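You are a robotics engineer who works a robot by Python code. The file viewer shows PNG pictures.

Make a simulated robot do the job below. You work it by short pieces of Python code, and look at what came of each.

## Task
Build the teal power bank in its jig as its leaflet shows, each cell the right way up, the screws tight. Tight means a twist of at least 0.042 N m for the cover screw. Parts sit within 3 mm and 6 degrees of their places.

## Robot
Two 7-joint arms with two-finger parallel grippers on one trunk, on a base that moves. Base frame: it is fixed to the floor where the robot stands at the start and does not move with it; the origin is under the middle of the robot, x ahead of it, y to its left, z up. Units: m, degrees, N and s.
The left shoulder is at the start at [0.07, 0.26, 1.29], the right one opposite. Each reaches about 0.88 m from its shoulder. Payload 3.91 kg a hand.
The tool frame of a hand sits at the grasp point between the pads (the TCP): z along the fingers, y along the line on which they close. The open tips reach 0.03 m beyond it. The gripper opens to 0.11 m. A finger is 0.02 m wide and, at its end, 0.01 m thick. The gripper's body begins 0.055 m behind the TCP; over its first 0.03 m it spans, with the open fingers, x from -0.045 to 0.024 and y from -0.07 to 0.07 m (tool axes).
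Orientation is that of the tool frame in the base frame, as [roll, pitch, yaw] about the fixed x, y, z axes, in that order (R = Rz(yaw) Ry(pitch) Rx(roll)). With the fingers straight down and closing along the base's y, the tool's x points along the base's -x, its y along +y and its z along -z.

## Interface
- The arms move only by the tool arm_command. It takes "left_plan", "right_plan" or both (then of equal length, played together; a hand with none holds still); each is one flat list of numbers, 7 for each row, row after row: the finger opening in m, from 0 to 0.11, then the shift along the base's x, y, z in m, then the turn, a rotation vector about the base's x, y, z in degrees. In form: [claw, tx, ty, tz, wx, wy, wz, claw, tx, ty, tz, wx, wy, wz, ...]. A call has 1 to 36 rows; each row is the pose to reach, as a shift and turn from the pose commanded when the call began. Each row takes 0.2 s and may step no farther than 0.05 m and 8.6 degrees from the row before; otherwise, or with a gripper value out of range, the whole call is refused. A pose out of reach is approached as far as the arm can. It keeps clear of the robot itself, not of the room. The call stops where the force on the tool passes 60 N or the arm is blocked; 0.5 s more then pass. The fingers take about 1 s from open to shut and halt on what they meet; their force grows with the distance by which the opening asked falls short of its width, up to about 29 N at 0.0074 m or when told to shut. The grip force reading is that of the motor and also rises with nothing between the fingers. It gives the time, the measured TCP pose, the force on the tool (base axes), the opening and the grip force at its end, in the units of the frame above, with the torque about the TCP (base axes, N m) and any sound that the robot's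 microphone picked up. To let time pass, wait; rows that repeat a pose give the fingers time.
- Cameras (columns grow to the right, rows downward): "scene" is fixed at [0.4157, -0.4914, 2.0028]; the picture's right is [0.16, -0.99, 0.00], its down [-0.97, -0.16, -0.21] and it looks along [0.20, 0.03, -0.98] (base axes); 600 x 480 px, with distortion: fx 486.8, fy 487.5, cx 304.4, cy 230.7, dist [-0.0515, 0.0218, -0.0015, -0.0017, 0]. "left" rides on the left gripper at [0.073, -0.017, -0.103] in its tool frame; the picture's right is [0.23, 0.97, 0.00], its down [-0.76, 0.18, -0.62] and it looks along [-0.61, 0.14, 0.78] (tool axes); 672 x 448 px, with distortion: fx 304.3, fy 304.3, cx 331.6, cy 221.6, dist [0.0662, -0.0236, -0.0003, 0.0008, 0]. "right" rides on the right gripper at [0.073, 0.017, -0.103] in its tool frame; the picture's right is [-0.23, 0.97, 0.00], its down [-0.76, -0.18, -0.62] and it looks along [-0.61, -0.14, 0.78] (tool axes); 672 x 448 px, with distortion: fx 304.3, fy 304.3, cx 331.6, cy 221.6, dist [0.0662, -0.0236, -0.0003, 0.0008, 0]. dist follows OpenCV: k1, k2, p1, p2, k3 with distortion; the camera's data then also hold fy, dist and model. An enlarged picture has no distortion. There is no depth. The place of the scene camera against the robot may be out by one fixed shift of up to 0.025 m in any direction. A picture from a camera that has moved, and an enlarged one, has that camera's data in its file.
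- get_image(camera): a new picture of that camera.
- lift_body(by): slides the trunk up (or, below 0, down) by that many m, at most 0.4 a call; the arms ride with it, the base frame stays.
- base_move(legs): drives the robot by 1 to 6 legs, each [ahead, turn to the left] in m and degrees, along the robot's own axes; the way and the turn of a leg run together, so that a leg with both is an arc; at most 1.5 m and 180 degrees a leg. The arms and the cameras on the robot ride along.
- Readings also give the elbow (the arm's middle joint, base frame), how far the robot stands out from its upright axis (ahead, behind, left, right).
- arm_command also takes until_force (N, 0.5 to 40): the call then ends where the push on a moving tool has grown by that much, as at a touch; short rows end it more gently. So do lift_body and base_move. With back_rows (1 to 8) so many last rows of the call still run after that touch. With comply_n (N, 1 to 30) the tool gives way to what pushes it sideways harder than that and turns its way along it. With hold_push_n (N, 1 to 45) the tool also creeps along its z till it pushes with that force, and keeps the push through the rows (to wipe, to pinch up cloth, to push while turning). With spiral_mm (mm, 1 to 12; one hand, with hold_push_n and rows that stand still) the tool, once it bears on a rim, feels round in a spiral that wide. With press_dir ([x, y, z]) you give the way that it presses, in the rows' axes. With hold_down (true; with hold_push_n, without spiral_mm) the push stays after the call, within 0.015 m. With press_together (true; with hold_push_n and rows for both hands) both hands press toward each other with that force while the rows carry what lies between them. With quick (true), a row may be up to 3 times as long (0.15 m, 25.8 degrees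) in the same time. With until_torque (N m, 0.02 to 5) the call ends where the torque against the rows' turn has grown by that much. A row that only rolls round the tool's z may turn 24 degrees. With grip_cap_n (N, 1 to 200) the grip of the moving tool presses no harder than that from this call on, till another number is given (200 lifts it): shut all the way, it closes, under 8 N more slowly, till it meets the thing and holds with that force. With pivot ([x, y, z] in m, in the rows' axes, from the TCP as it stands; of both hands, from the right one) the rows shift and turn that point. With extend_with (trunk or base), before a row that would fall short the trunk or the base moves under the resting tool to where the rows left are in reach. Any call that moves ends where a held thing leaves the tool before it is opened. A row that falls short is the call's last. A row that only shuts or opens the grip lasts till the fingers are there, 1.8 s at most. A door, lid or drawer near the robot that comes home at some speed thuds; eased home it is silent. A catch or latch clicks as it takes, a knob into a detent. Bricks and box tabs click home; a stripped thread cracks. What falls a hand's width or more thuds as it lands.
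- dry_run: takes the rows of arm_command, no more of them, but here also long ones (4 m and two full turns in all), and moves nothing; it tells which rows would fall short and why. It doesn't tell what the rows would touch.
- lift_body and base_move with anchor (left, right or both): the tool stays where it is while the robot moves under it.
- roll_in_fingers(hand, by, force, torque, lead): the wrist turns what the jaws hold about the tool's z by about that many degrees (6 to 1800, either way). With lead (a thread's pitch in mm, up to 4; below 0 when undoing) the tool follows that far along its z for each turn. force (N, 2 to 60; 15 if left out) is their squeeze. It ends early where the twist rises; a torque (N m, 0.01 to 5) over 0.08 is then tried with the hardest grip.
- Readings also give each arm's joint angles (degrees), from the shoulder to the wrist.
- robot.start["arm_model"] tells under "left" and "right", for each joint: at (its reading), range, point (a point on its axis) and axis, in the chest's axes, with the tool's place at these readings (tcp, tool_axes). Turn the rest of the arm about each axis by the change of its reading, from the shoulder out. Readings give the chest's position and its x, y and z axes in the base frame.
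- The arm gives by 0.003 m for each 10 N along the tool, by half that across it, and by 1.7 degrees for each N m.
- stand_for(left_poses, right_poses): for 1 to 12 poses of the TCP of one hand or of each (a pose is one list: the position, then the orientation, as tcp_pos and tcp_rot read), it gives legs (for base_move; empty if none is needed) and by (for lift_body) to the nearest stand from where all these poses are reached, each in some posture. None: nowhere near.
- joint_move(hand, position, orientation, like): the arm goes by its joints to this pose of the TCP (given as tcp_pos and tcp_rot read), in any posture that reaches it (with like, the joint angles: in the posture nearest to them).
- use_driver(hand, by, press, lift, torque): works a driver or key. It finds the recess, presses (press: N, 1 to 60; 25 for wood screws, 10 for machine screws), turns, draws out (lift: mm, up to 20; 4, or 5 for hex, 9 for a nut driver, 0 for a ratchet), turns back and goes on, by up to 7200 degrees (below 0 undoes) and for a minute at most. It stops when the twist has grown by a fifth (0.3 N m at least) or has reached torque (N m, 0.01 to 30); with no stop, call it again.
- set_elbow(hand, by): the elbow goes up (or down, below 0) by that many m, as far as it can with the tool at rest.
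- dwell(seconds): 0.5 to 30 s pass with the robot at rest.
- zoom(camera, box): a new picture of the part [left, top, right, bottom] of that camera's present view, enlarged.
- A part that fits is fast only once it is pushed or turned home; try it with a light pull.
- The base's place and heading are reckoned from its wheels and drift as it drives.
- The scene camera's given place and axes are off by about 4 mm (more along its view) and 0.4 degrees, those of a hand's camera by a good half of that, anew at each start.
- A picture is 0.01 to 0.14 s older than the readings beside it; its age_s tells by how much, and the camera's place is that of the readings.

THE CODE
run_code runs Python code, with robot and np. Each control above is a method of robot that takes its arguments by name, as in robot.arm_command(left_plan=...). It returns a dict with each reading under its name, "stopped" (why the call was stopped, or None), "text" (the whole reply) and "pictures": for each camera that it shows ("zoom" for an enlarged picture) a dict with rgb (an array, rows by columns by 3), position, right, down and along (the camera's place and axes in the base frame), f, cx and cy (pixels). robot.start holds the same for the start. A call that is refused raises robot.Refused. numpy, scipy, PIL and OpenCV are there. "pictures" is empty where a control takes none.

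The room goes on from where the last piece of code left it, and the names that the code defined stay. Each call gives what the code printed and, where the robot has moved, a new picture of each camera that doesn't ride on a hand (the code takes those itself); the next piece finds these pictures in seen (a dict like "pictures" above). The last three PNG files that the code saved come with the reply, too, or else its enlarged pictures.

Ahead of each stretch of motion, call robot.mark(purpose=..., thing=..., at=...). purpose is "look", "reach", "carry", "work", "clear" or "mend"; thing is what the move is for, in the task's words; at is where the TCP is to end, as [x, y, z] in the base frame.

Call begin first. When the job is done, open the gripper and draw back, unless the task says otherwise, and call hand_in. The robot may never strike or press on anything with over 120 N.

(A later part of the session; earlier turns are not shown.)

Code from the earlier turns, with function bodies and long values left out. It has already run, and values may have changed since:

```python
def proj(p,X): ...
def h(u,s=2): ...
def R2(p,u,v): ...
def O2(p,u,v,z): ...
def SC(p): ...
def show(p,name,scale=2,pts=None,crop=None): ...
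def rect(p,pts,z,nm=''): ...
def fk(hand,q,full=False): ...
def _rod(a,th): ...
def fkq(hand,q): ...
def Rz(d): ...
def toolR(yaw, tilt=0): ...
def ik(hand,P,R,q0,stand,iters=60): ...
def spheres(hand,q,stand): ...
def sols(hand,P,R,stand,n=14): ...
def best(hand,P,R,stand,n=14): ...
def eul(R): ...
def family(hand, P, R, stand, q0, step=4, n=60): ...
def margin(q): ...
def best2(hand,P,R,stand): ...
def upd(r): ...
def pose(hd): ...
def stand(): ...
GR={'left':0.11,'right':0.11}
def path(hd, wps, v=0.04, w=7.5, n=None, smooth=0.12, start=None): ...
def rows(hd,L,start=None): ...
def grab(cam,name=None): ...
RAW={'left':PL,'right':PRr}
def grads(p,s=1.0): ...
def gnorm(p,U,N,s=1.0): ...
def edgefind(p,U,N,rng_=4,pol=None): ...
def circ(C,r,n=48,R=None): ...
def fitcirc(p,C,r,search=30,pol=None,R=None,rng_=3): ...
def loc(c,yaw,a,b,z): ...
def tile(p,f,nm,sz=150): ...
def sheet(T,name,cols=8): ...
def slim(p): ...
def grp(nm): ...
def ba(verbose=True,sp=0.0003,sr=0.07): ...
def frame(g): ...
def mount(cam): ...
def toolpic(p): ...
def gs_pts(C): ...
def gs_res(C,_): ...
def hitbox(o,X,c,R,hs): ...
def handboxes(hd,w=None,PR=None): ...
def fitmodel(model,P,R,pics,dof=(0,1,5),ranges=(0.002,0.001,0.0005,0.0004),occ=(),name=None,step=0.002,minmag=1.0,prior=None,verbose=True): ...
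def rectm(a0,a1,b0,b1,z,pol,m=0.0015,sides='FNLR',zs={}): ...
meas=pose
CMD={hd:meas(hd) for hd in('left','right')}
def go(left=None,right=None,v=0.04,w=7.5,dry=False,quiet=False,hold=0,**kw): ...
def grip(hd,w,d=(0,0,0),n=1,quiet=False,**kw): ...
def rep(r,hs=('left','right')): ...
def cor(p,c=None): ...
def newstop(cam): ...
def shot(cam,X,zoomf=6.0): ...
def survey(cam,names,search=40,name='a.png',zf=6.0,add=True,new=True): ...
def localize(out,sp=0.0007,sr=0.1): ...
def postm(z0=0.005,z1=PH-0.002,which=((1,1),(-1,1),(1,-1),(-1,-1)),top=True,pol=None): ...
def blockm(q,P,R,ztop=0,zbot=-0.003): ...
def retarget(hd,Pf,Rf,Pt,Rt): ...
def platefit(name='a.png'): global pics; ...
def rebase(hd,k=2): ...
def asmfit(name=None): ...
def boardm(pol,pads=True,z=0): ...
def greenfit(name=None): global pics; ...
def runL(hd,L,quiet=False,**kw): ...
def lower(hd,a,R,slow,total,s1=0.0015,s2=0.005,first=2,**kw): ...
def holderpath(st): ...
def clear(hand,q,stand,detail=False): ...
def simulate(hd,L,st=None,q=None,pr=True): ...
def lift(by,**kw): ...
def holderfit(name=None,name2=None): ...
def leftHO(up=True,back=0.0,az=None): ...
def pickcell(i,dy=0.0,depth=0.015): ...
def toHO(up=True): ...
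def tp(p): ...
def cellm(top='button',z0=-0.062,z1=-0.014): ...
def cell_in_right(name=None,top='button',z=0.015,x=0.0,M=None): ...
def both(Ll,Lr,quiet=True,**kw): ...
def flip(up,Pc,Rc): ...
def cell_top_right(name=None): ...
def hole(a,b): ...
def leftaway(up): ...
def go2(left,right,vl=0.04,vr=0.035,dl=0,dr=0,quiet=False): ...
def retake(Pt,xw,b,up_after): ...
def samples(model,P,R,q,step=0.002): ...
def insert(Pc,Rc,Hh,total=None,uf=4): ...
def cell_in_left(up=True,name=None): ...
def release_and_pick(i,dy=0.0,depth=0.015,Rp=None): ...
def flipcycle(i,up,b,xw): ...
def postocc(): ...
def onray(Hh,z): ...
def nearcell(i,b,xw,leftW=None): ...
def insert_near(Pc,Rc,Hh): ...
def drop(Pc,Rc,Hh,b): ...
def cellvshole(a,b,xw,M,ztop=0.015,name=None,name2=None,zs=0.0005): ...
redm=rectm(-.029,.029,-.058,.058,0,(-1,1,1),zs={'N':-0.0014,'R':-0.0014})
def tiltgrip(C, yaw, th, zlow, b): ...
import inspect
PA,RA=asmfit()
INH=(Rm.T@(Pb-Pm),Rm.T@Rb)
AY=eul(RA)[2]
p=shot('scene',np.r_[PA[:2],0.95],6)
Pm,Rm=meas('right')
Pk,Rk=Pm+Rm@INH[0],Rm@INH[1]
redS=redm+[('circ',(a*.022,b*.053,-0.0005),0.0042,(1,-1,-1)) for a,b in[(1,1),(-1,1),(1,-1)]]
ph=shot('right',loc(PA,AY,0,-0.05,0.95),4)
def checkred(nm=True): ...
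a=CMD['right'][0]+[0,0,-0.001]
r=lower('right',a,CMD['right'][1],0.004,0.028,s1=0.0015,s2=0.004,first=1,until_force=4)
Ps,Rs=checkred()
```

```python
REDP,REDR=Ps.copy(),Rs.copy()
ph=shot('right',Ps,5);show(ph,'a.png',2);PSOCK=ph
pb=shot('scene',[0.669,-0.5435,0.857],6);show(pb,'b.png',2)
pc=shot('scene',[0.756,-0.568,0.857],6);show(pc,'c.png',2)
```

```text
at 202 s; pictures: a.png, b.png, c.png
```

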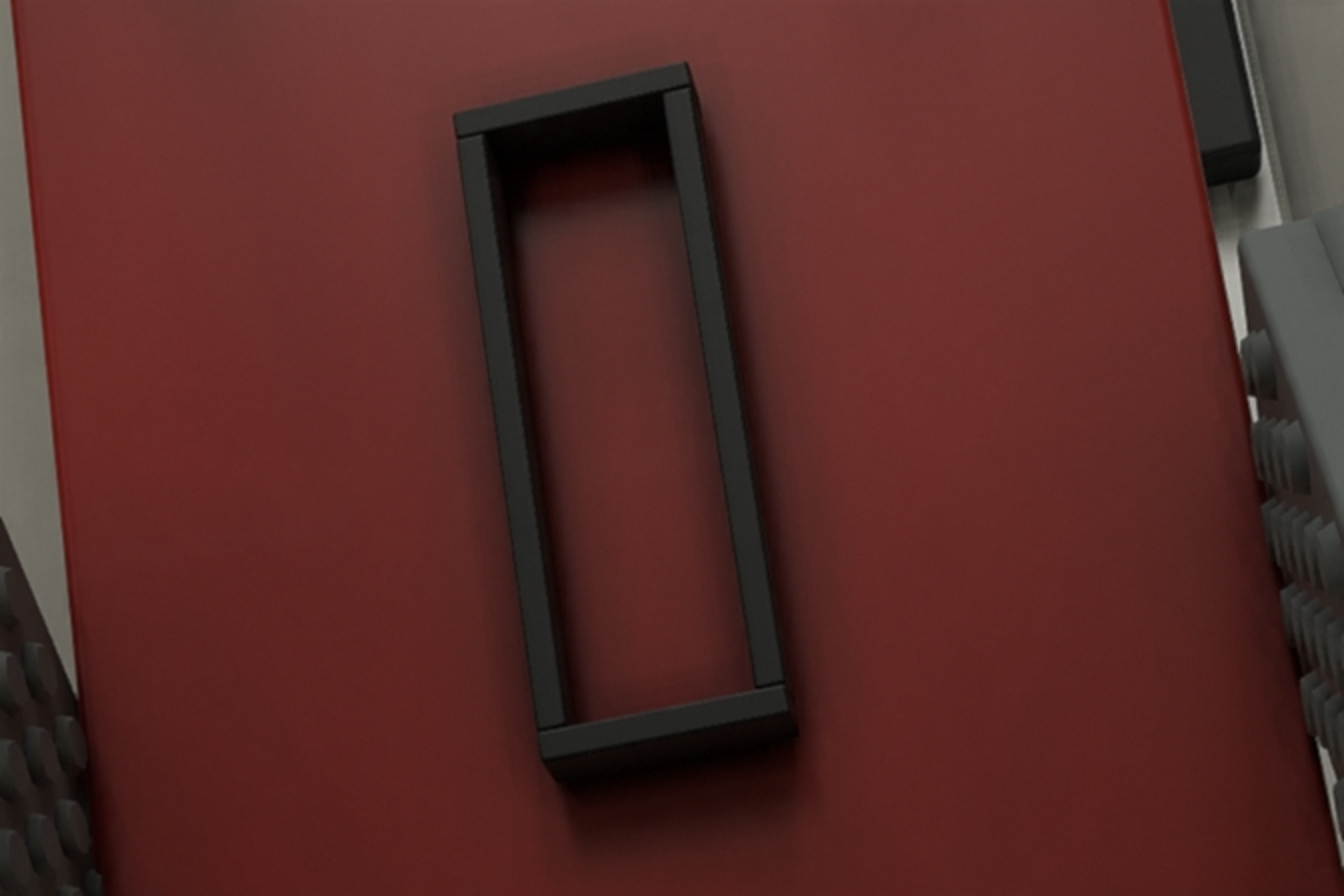

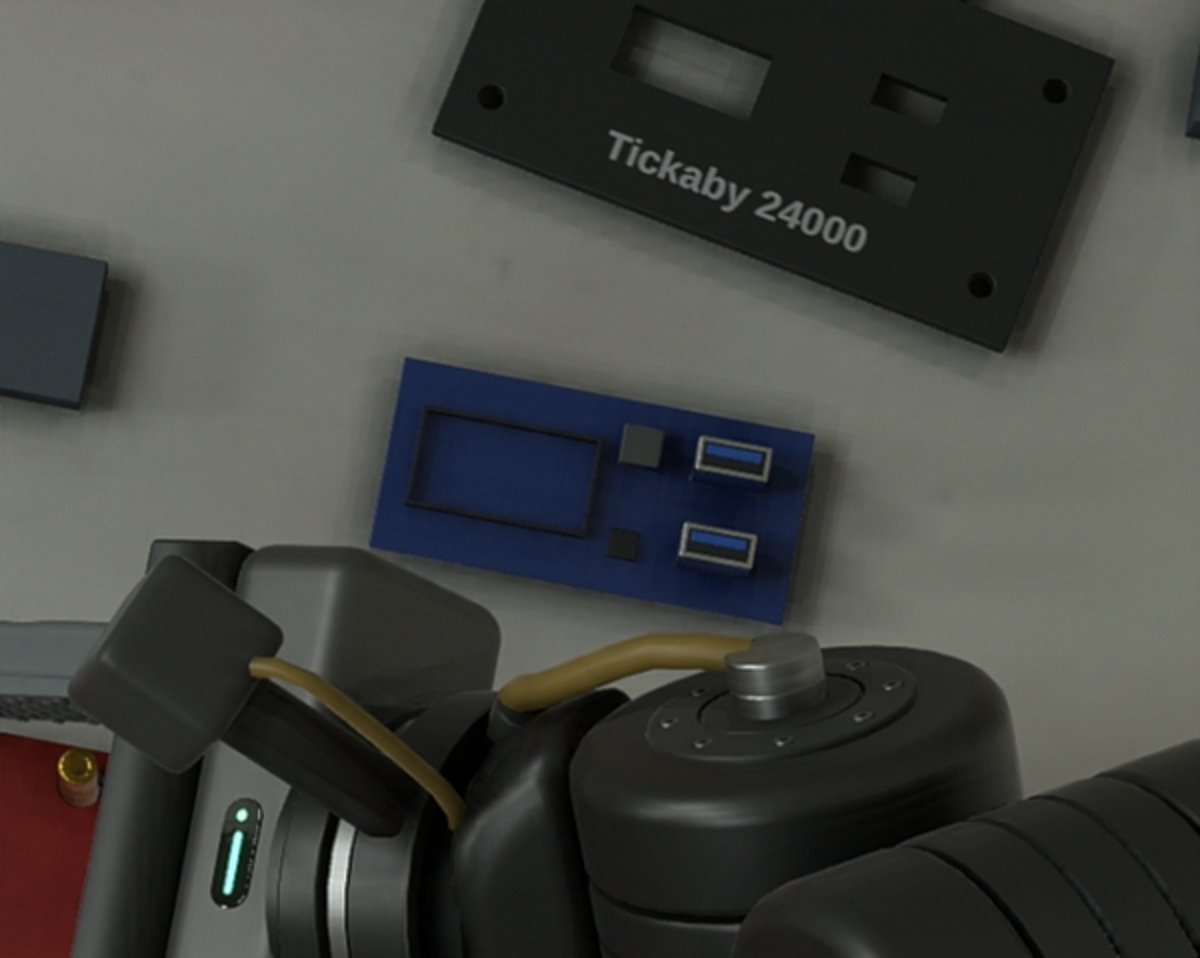

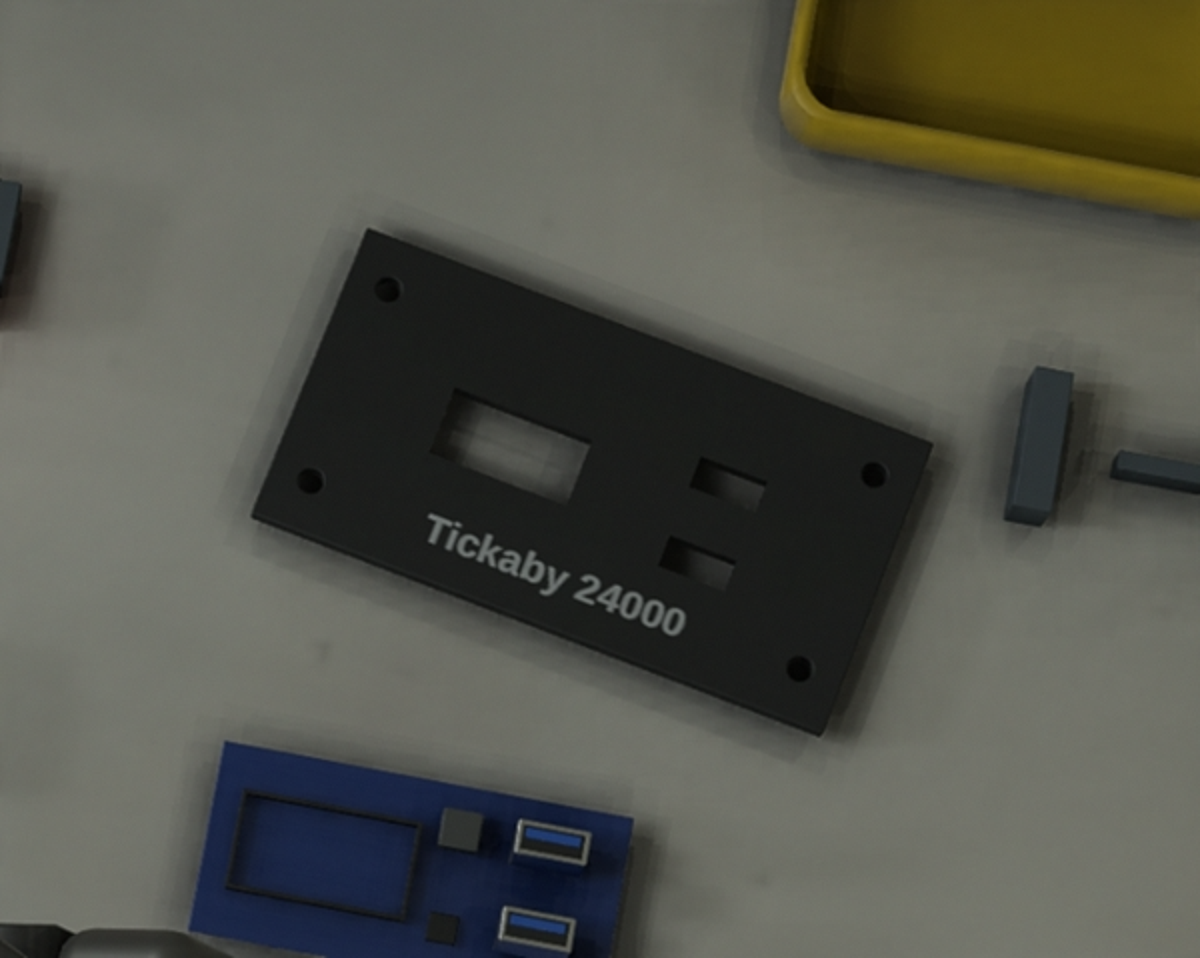

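```python
pics=[shot('right',loc(REDP,AY,a,b,0.928),3.5) for a,b in[(0,0.045),(0,-0.03)]]
Pb2,Rb2=fitmodel(rectm(-.029,.029,-.058,.058,0,(-1,1,1),sides='FNL'),REDP,REDR,pics,dof=(0,1,2,5),occ=handboxes('right')+postocc(),name='a.png')
q=cor(PSOCK)
for h in (0.002,0.003,0.004):
    print(h,[((Rb2.T@(O2(q,u,v,Pb2[2]+h)-Pb2))[:2]*1e3).round(1) for u,v in[(454,115),(688,63),(788,709),(542,759),(483,135),(663,95),(755,688),(565,724)]])
print('foot',[((Rb2.T@(O2(q,u,v,Pb2[2])-Pb2))[:2]*1e3).round(1) for u,v in[(557,782),(798,735)]])
bluem=rectm(-.02,.02,-.042,.042,0,(1,1,-.3),zs={'N':-0.0016})
BP,BR=fitmodel(bluem,[0.669,-0.5435,0.856],Rz(-1.8),[pb],name='b.png')
```

```text
fit [ 0.5587 -0.3997  0.9285] rpy [ 0.2   0.   -1.94] n 85 med 0.008 mm sd [0.04 0.2  0.2  0.08] 
   per edge {0: 0.0, 1: 0.0, 2: -0.0}
Traceback (most recent call last):
  File "code97", line 5, in <module>
    print(h,[((Rb2.T@(O2(q,u,v,Pb2[2]+h)-Pb2))[:2]*1e3).round(1) for u,v in[(454,115),(688,63),(788,709),(542,759),(483,135),(663,95),(755,688),(565,724)]])
                      ~~^^^^^^^^^^^^^^^^
  File "code8", line 3, in O2
    def O2(p,u,v,z): return onz(p,h(u),h(v),z)
                                  ~^^^
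TypeError: 'float' object is not callable
at 202 s; pictures: a.png
```

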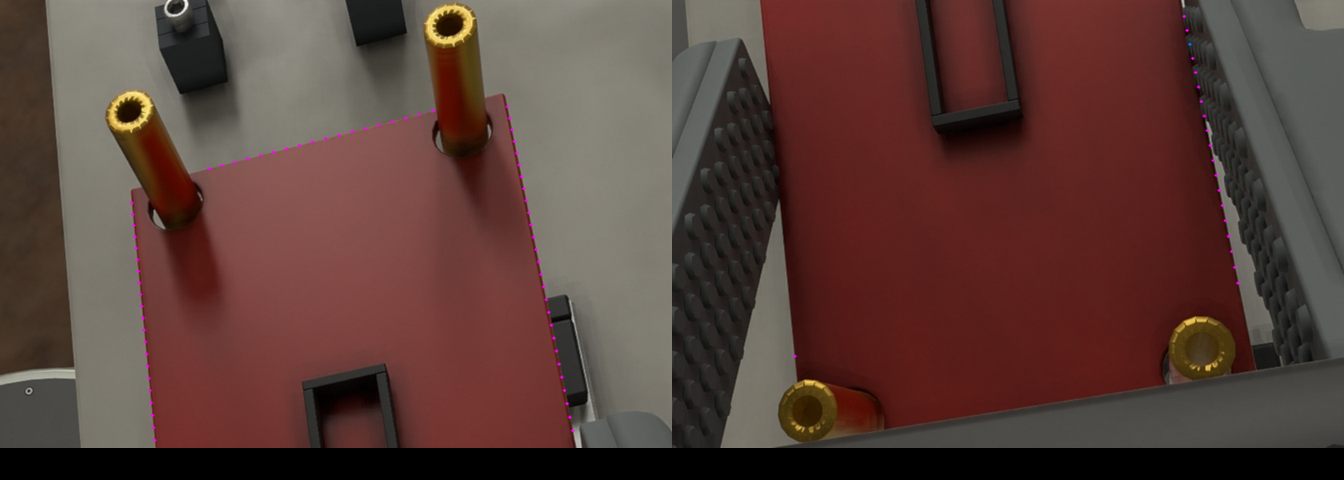

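```python
def h(u): return (u+0.5)/2-0.5
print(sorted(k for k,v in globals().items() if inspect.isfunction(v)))
for hh in (0.002,0.003,0.004):
    print(hh,[((Rb2.T@(O2(q,u,v,Pb2[2]+hh)-Pb2))[:2]*1e3).round(1) for u,v in[(454,115),(688,63),(788,709),(542,759),(483,135),(663,95),(755,688),(565,724)]])
print('foot',[((Rb2.T@(O2(q,u,v,Pb2[2])-Pb2))[:2]*1e3).round(1) for u,v in[(557,782),(798,735)]])
bluem=rectm(-.02,.02,-.042,.042,0,(1,1,-.3),zs={'N':-0.0016})
BP,BR=fitmodel(bluem,[0.669,-0.5435,0.856],Rz(-1.8),[pb],name='b.png')
```

```text
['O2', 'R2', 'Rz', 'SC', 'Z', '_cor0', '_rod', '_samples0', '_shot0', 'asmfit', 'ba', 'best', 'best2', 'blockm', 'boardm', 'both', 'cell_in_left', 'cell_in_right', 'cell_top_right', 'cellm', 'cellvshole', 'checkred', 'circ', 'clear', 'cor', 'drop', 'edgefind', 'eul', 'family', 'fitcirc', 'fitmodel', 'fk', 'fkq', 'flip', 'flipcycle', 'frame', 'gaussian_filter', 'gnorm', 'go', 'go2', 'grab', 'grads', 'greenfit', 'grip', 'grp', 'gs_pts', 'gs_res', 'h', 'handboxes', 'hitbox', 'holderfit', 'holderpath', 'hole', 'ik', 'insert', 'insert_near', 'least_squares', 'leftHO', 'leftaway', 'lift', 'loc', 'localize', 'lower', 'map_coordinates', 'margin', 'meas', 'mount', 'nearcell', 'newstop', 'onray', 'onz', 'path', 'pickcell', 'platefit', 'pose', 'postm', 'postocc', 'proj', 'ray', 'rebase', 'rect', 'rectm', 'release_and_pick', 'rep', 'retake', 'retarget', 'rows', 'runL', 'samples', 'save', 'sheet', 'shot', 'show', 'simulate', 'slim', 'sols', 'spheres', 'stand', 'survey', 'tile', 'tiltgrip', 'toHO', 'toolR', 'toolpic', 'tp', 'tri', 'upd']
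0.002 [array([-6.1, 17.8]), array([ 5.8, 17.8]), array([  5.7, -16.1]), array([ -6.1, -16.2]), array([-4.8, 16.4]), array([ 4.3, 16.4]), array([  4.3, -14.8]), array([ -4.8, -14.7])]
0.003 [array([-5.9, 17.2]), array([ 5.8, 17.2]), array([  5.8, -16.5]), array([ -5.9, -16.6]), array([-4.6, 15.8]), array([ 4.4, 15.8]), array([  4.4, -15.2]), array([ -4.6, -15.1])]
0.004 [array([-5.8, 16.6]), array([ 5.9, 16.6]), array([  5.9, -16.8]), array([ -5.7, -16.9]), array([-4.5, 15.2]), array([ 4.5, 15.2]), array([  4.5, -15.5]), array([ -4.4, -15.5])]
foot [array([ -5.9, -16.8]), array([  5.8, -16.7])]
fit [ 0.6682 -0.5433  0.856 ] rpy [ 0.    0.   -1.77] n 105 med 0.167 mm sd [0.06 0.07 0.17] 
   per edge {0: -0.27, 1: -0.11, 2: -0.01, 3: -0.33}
at 202 s; pictures: b.png
```

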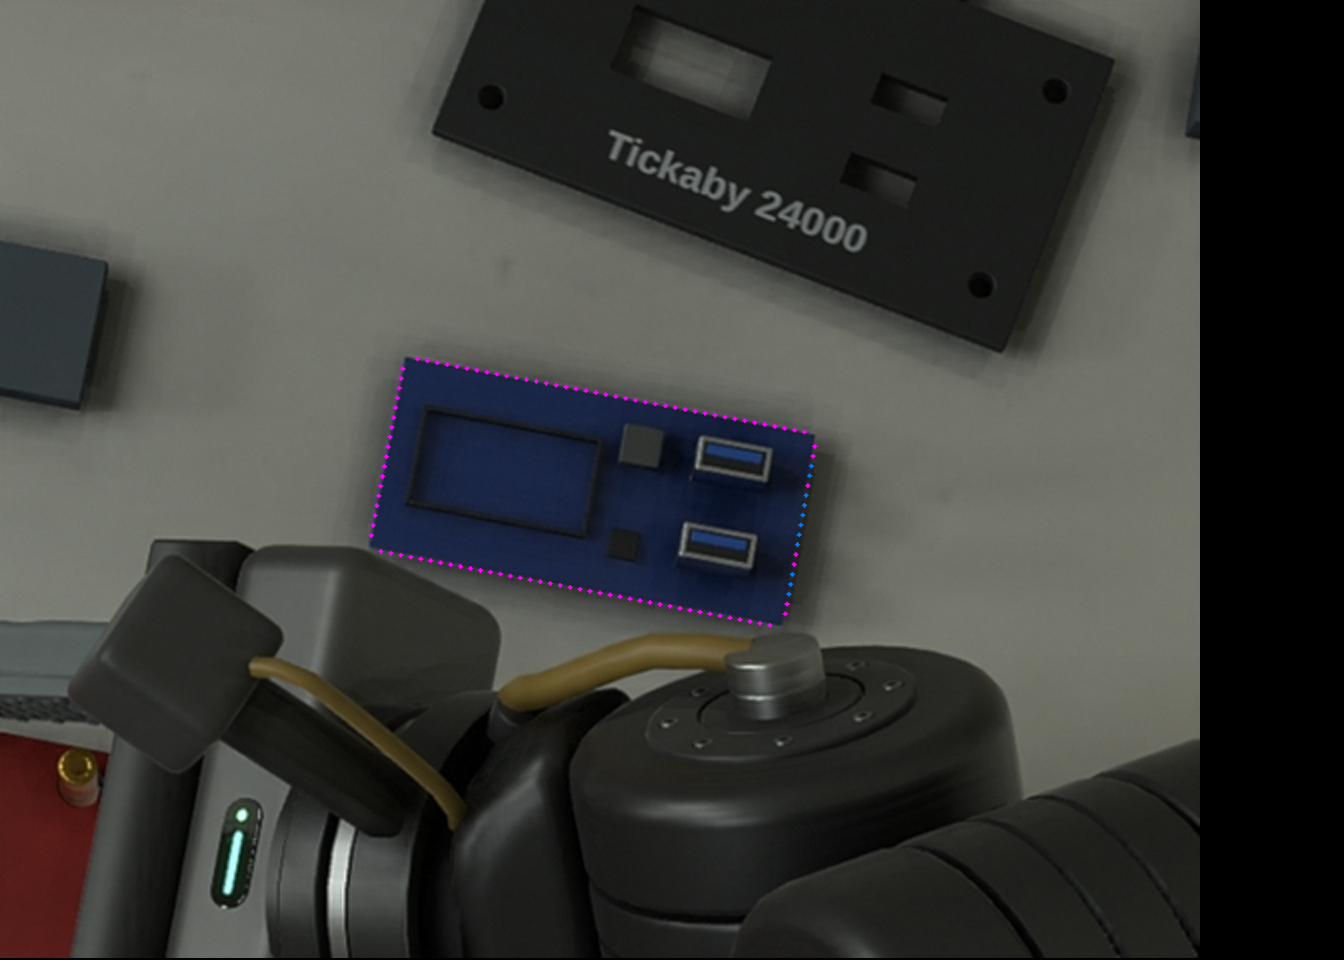

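```python
BY=eul(BR)[2];RB=toolR(90+BY);P0=CMD['right'][0]
pre=np.r_[BP[:2],0.8811+0.025]
wps=[(P0+[0,-0.004,0.042],None,0.070),((0.62,-0.49,0.995),toolR(88,25),0.062),(pre+[0,0,0.035],RB,0.054),(pre,RB,0.054)]
GR0=GR['right'];GR['right']=0.070;L=path('right',wps,0.04,start=CMD['right']);GR['right']=GR0;simulate('right',L);print(len(L))
robot.mark(purpose='clear',thing='red board',at=[float(x) for x in P0+[0,0,0.04]])
grip('right',0.070)
robot.mark(purpose='reach',thing='blue board',at=[float(x) for x in pre-[0,0,0.025]])
r=runL('right',L)
newstop('right');show(RAW['right'],'a.png',2)
PA,RA=asmfit('b.png');AY=eul(RA)[2]
```

```text
sim right [  86.   36. -119.   80.  -59.    2. -143.] err 0.0000 min margin 22 {'shelf': 0.066, 'back': 0.198, 'wall': 0.045, 'bench': 0.109}
11
t 202.5 stopped: None
  right [0.5608, -0.4298, 0.9479] [179.7, -52.1, 88.5] F [-0.9, 0.5, -0.3] M [0.0, -0.05, 0.01] w 0.0701 g 0.0
     q [71.6, 58.6, -105.9, 100.7, -31.5, 29.1, -144.1] {'shelf': 0.183, 'back': 0.31, 'wall': 0.052, 'bench': 0.119}
right meas-cmd [-0.12 -0.45 -0.9   0.21  0.29  0.07]
t 205.2 stopped: None
  right [0.6681, -0.5437, 0.9052] [-179.7, -0.2, 88.3] F [-0.2, -0.6, -0.2] M [0.01, 0.0, -0.02] w 0.0538 g 0.0
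     q [85.5, 36.2, -118.2, 79.0, -59.1, 2.4, -143.1] {'shelf': 0.066, 'back': 0.199, 'wall': 0.143, 'bench': 0.109}
fit [ 0.5604 -0.3999  0.856 ] rpy [ 0.    0.   -2.02] n 157 med 0.043 mm sd [0.04 0.04 0.04] 
   per edge {0: -0.03, 1: -0.02, 2: -0.01, 3: 0.02, 4: 0.01, 5: -0.05, 6: 0.0, 7: -0.07}
at 205 s; pictures: scene, a.png, b.png
```

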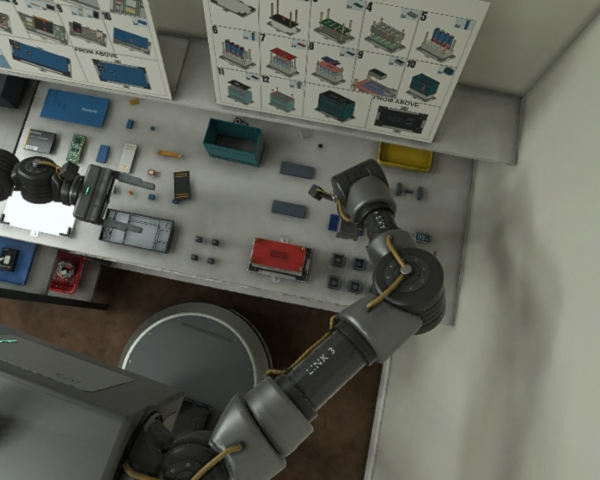

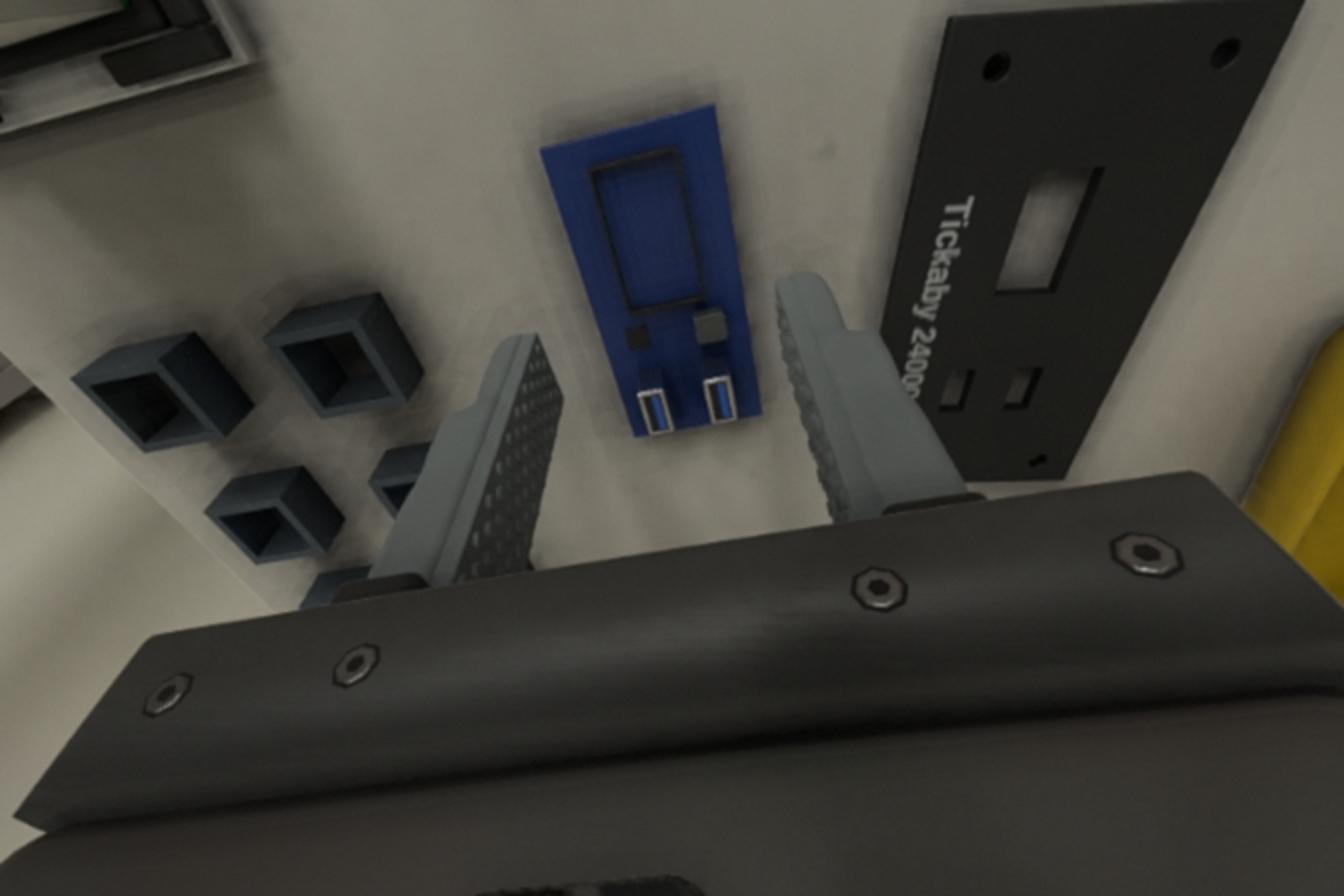

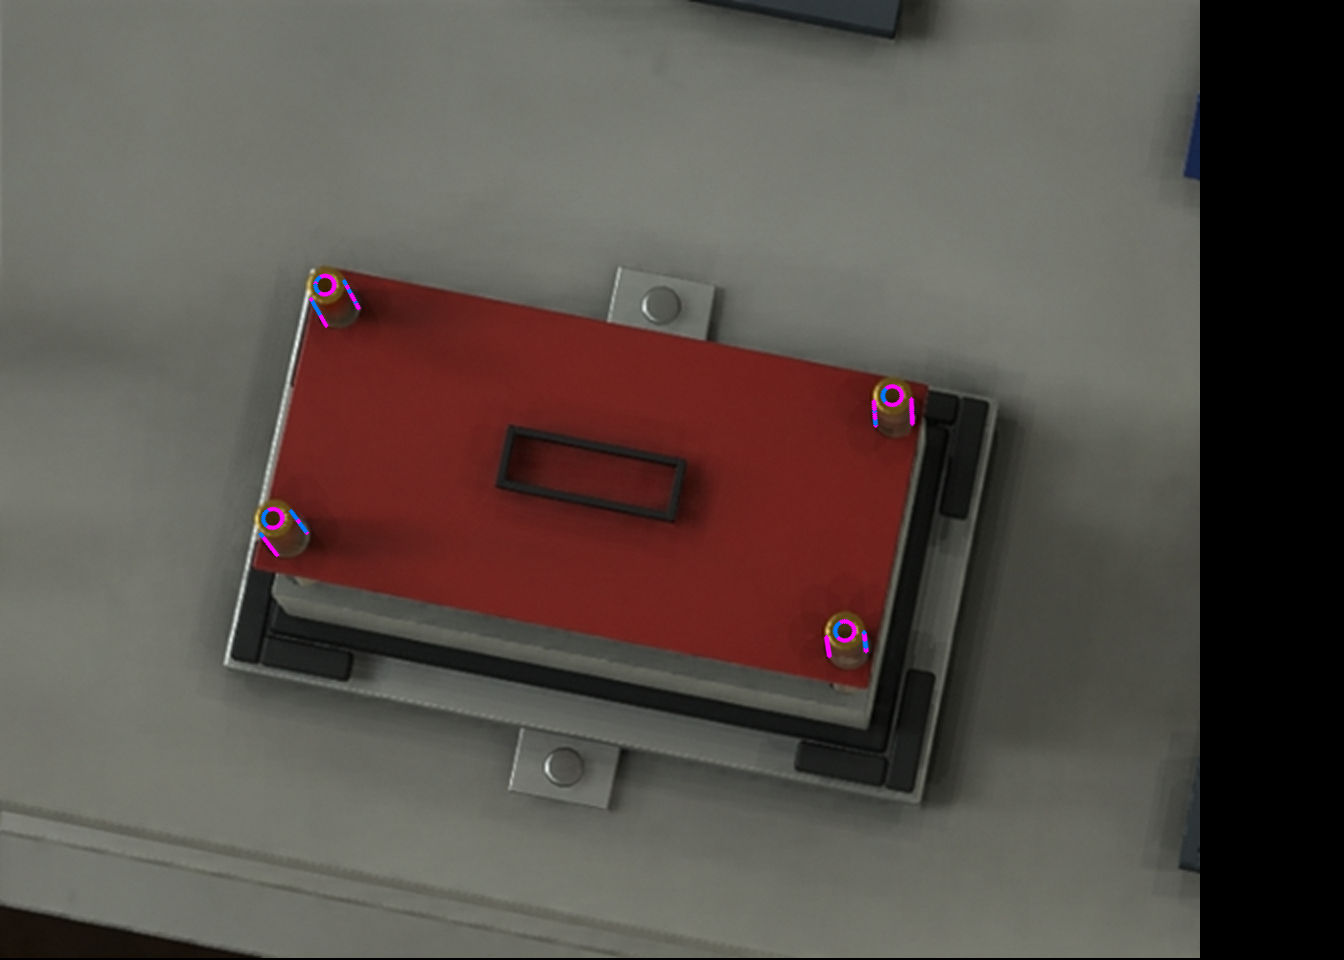

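```python
pA=shot('scene',np.r_[PA[:2],0.93],6)
REDP,REDR=fitmodel(redm,np.r_[PA[:2],0.9285],RA,[pA],occ=postocc(),ranges=(0.001,0.0006))
sockm=rectm(-.0058,.0058,-.0168,.0168,0.004,(1,0,0),sides='FL')+rectm(-.0058,.0058,-.0168,.0168,0.0,(1,0,0),sides='NR')
fitmodel(sockm,REDP,REDR,[pA],ranges=(0.001,0.0006))
pics=[shot('right',loc(BP,BY,0,b,0.856),4.5) for b in (0.025,-0.02)]
bluem=rectm(-.02,.02,-.042,.042,0,(1,1,-.3),zs={'L':-0.0016})
Pb,Rb=fitmodel(bluem,BP,BR,pics,dof=(0,1,2,5),occ=handboxes('right'),name='a.png')
Pb6,Rb6=fitmodel(bluem,Pb,Rb,pics,dof=(0,1,2,3,4,5),occ=handboxes('right'),ranges=(0.0006,0.0004))
show(pics[0],'b.png',2);show(pics[1],'c.png',2)
```

```text
fit [ 0.5602 -0.4003  0.9285] rpy [ 0.    0.   -2.04] n 151 med 0.085 mm sd [0.04 0.06 0.07] 
   per edge {0: -0.1, 1: -0.09, 2: 0.08, 3: 0.01}
fit [ 0.5601 -0.4004  0.9285] rpy [ 0.    0.   -2.16] n 38 med 0.084 mm sd [0.07 0.14 0.43] 
   per edge {0: 0.09, 1: 0.06, 2: 0.08, 3: 0.27}
fit [ 0.6682 -0.5452  0.8547] rpy [ 0.    0.   -1.84] n 117 med 0.012 mm sd [0.04 0.08 0.23 0.09] 
   per edge {0: -0.0, 1: 0.0, 2: 0.0, 3: -0.25}
fit [ 0.6682 -0.5452  0.8544] rpy [ 0.45  0.63 -1.9 ] n 115 med 0.018 mm sd [0.05 0.1  0.29 0.28 0.76 0.09] 
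   per edge {0: 0.0, 1: 0.0, 2: -0.01, 3: -0.02}
at 205 s; pictures: a.png, b.png, c.png
```

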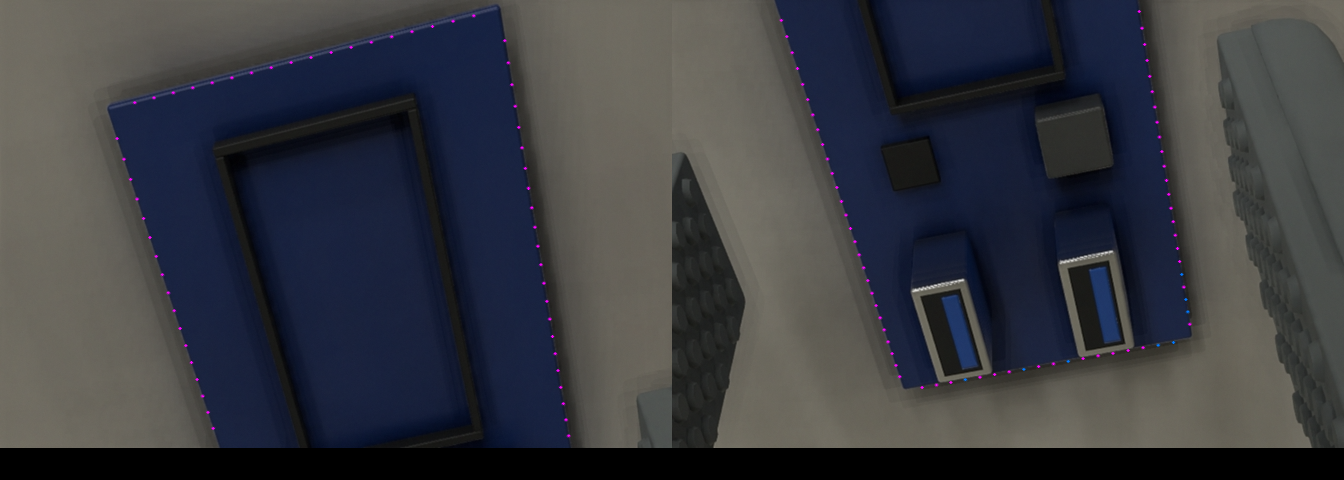

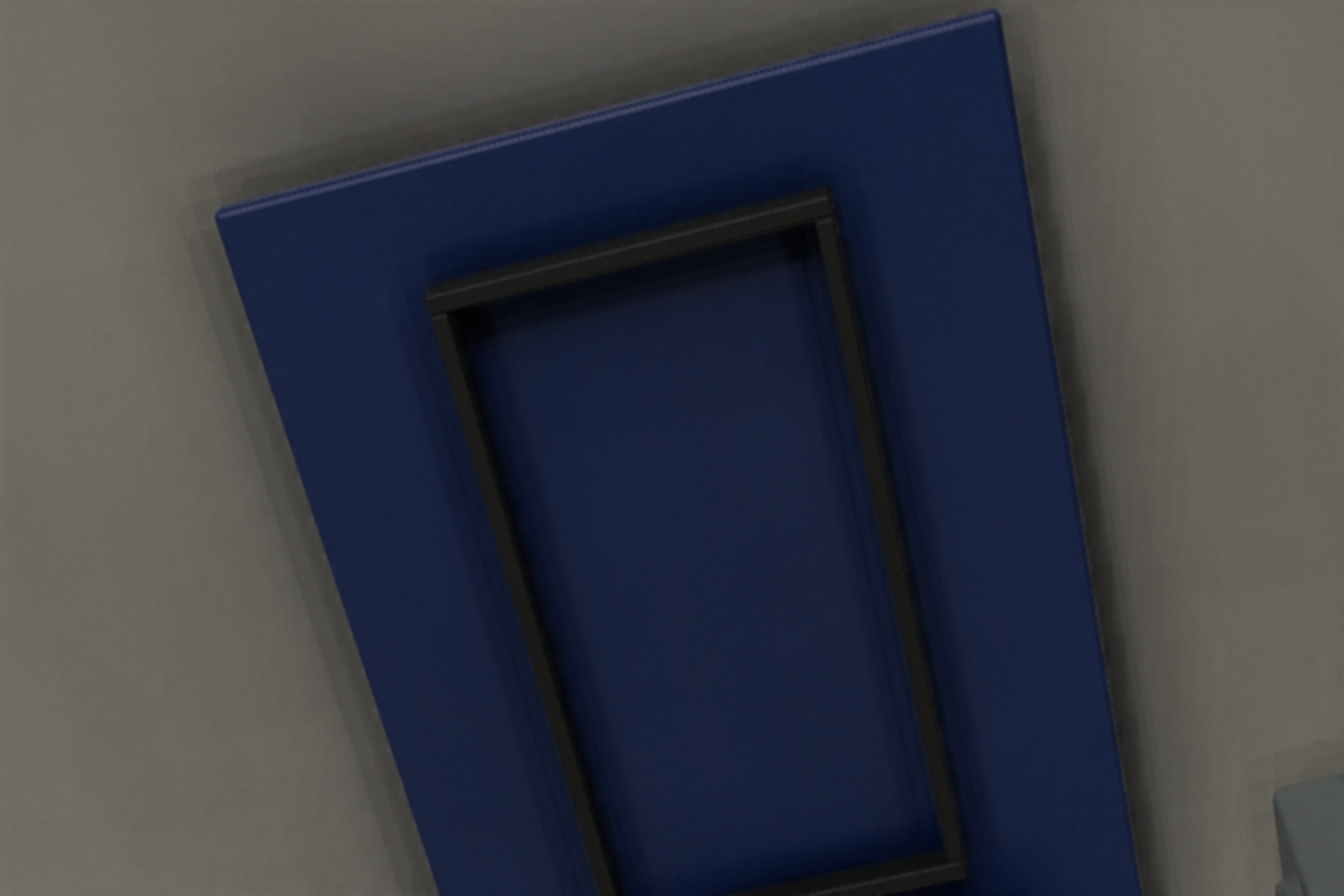

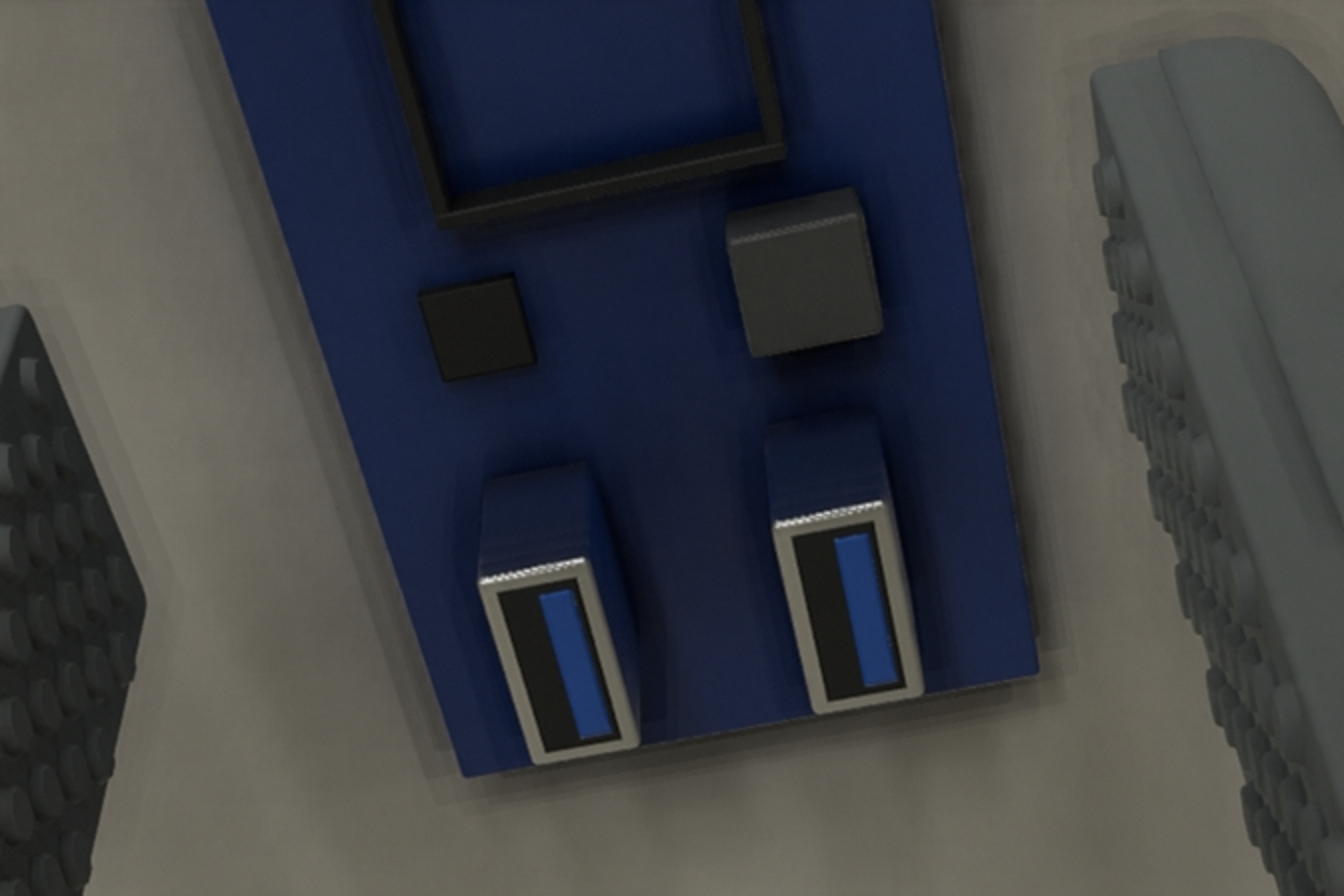

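```python
def picpose(p):
    # tool pose implied by a hand picture (calibrated camera against the same camera in tool axes)
    a,b=cor(p),cor(tp(p));A=np.c_[a['right'],a['down'],a['along']];B=np.c_[b['right'],b['down'],b['along']];R=A@B.T
    return a['position']-R@b['position'],R
Pt,Rt=picpose(pics[0]);print(Pt,meas('right')[0],CMD['right'][0],np.round(eul(Rt),2))
d=np.r_[Pb[:2],Pb[2]+0.0260]-Pt;print('move',d)
tgt=CMD['right'][0]+[0,-0.001,0]*np.array(1)+[0,0,0];tgt=CMD['right'][0]+d*[1,0.7,1];print(tgt)
```

```text
[ 0.6676 -0.5453  0.9056] [ 0.6681 -0.5437  0.9052] [ 0.6682 -0.5433  0.9061] [-179.62   -0.1    88.39]
move [ 0.0006  0.0001 -0.0249]
[ 0.6689 -0.5432  0.8812]
at 205 s; pictures: none, as the robot has not moved
```

```python
tgt=np.array([0.6684,-0.5433,0.8815])
robot.mark(purpose='reach',thing='blue board',at=[float(x) for x in tgt])
r=go(right=[(tgt,RB,0.050)],v=0.007,until_force=4)
r=grip('right',0.030)
newstop('right')
pics=[shot('right',loc(BP,BY,0,b,0.856),4) for b in (0.025,-0.02)]
Pb,Rb=fitmodel(bluem,Pb,Rb,pics,dof=(0,1,2,5),occ=handboxes('right'),name='a.png')
Pt,Rt=picpose(pics[0]);INH=(Rt.T@(Pb-Pt),Rt.T@Rb);print(INH[0],np.round(eul(INH[1]),2))
show(RAW['right'],'b.png',2)
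```

```text
right meas-cmd [ 0.2  -0.5  -0.8  -0.2   0.11  0.07]
t 206.8 stopped: None
  right [0.6686, -0.5438, 0.8807] [-179.9, 0.2, 88.3] F [0.1, 0.6, -0.3] M [-0.02, 0.0, -0.03] w 0.051 g 0.0
     q [82.8, 34.8, -118.7, 76.0, -56.9, 1.6, -144.1] {'shelf': 0.065, 'back': 0.197, 'wall': 0.15, 'bench': 0.085}
t 207.6 stopped: None
  right [0.6688, -0.5439, 0.8804] [-179.9, 0.2, 88.3] F [-0.5, -0.3, -0.1] M [-0.02, -0.02, 0.0] w 0.0389 g 26.4
     q [82.7, 34.8, -118.7, 76.0, -56.9, 1.6, -144.1] {'shelf': 0.065, 'back': 0.198, 'wall': 0.15, 'bench': 0.084}
fit [ 0.6675 -0.5441  0.8548] rpy [ 0.    0.   -1.91] n 70 med 0.031 mm sd [0.08 0.1  0.27 0.12] 
   per edge {0: 0.04, 1: 0.03, 2: -0.02, 3: -0.27}
[-0.0004 -0.0005  0.0263] [-179.67    0.19   90.17]
at 208 s; pictures: scene, a.png, b.png
```

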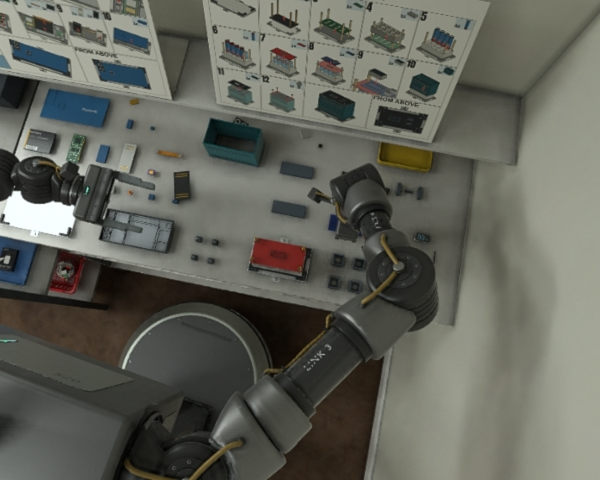

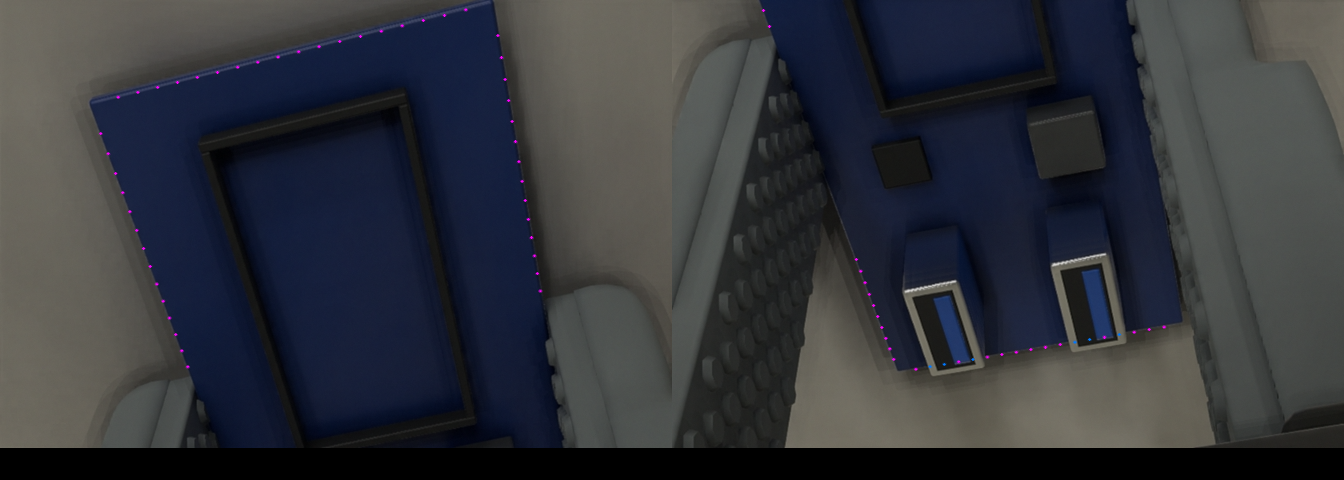

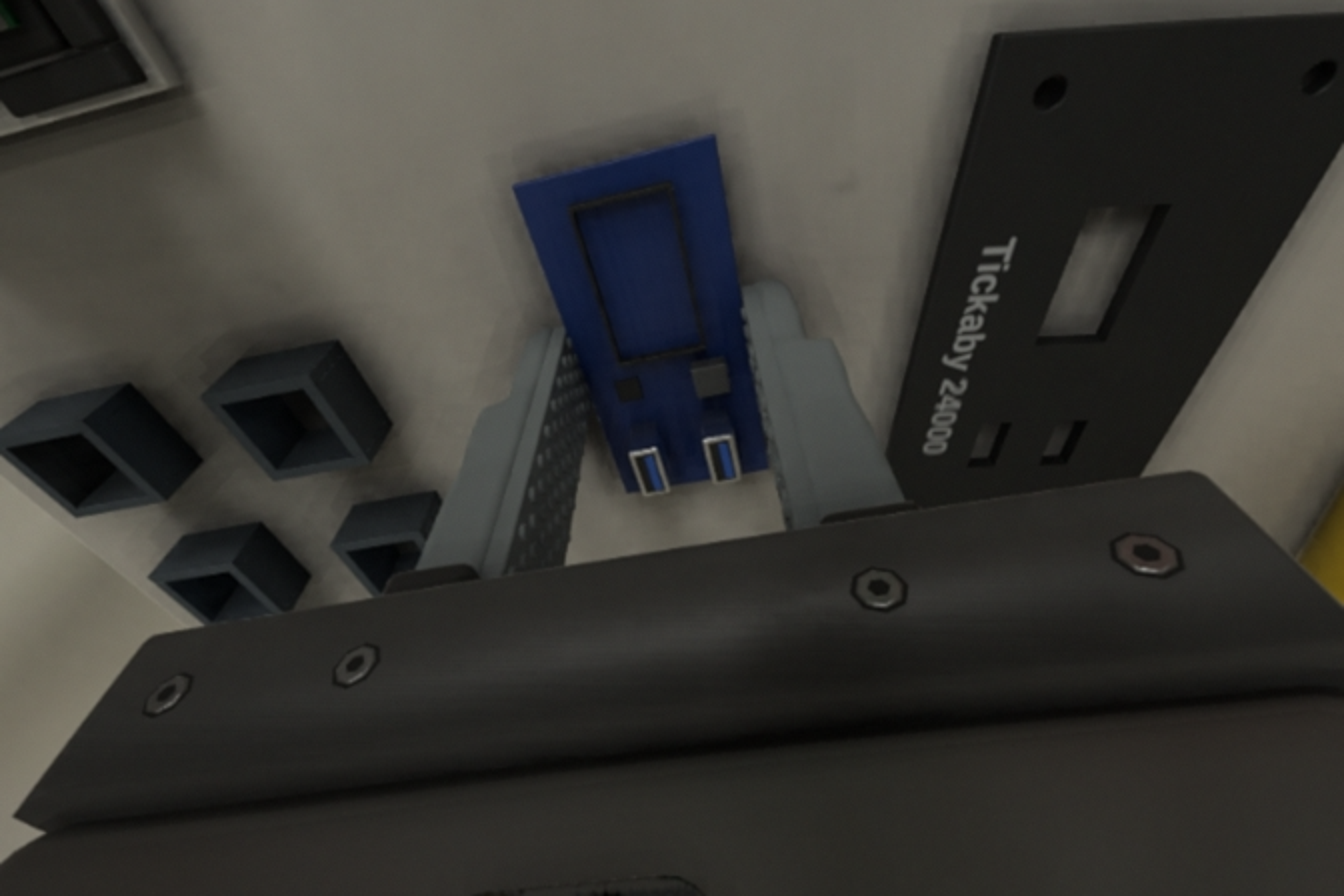

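```python
Hj,Rj=retarget('right',meas('right')[0]+Rt@INH[0],Rb,np.r_[REDP[:2],0.9412],Rz(eul(REDR)[2]))
print(Hj,np.round(eul(Rj),2))
P0=CMD['right'][0]
wps=[(P0+[0,0.002,0.04],None,None),((0.63,-0.49,1.0),None,None),(Hj+[0.004,-0.006,0.035],Rj,None),(Hj+[0,0,0.015],Rj,None),(Hj,Rj,None)]
L=path('right',wps,0.035,start=CMD['right']);simulate('right',L);print(len(L))
robot.mark(purpose='carry',thing='blue board',at=[float(x) for x in Hj-[0,0,0.007]])
r=runL('right',L)
newstop('right');show(RAW['right'],'a.png',2)
p=shot('scene',np.r_[PA[:2],0.95],6);show(p,'b.png',2)
```

```text
[ 0.5604 -0.3992  0.9686] [180.    0.   88.1]
sim right [  90.   33. -113.  118.  -70.  -11. -103.] err 0.0000 min margin 13 {'shelf': 0.066, 'back': 0.198, 'wall': 0.128, 'bench': 0.092}
11
right meas-cmd [-0.1  -0.69 -1.01 -0.19  0.21  0.2 ]
t 210.2 stopped: None
  right [0.5603, -0.3999, 0.9676] [-179.8, 0.2, 88.3] F [-1.0, 0.3, 0.2] M [0.0, 0.0, 0.01] w 0.0389 g 25.5
     q [91.1, 32.6, -112.8, 119.2, -70.2, -9.7, -102.7] {'shelf': 0.158, 'back': 0.304, 'wall': 0.162, 'bench': 0.171}
at 210 s; pictures: scene, a.png, b.png
```

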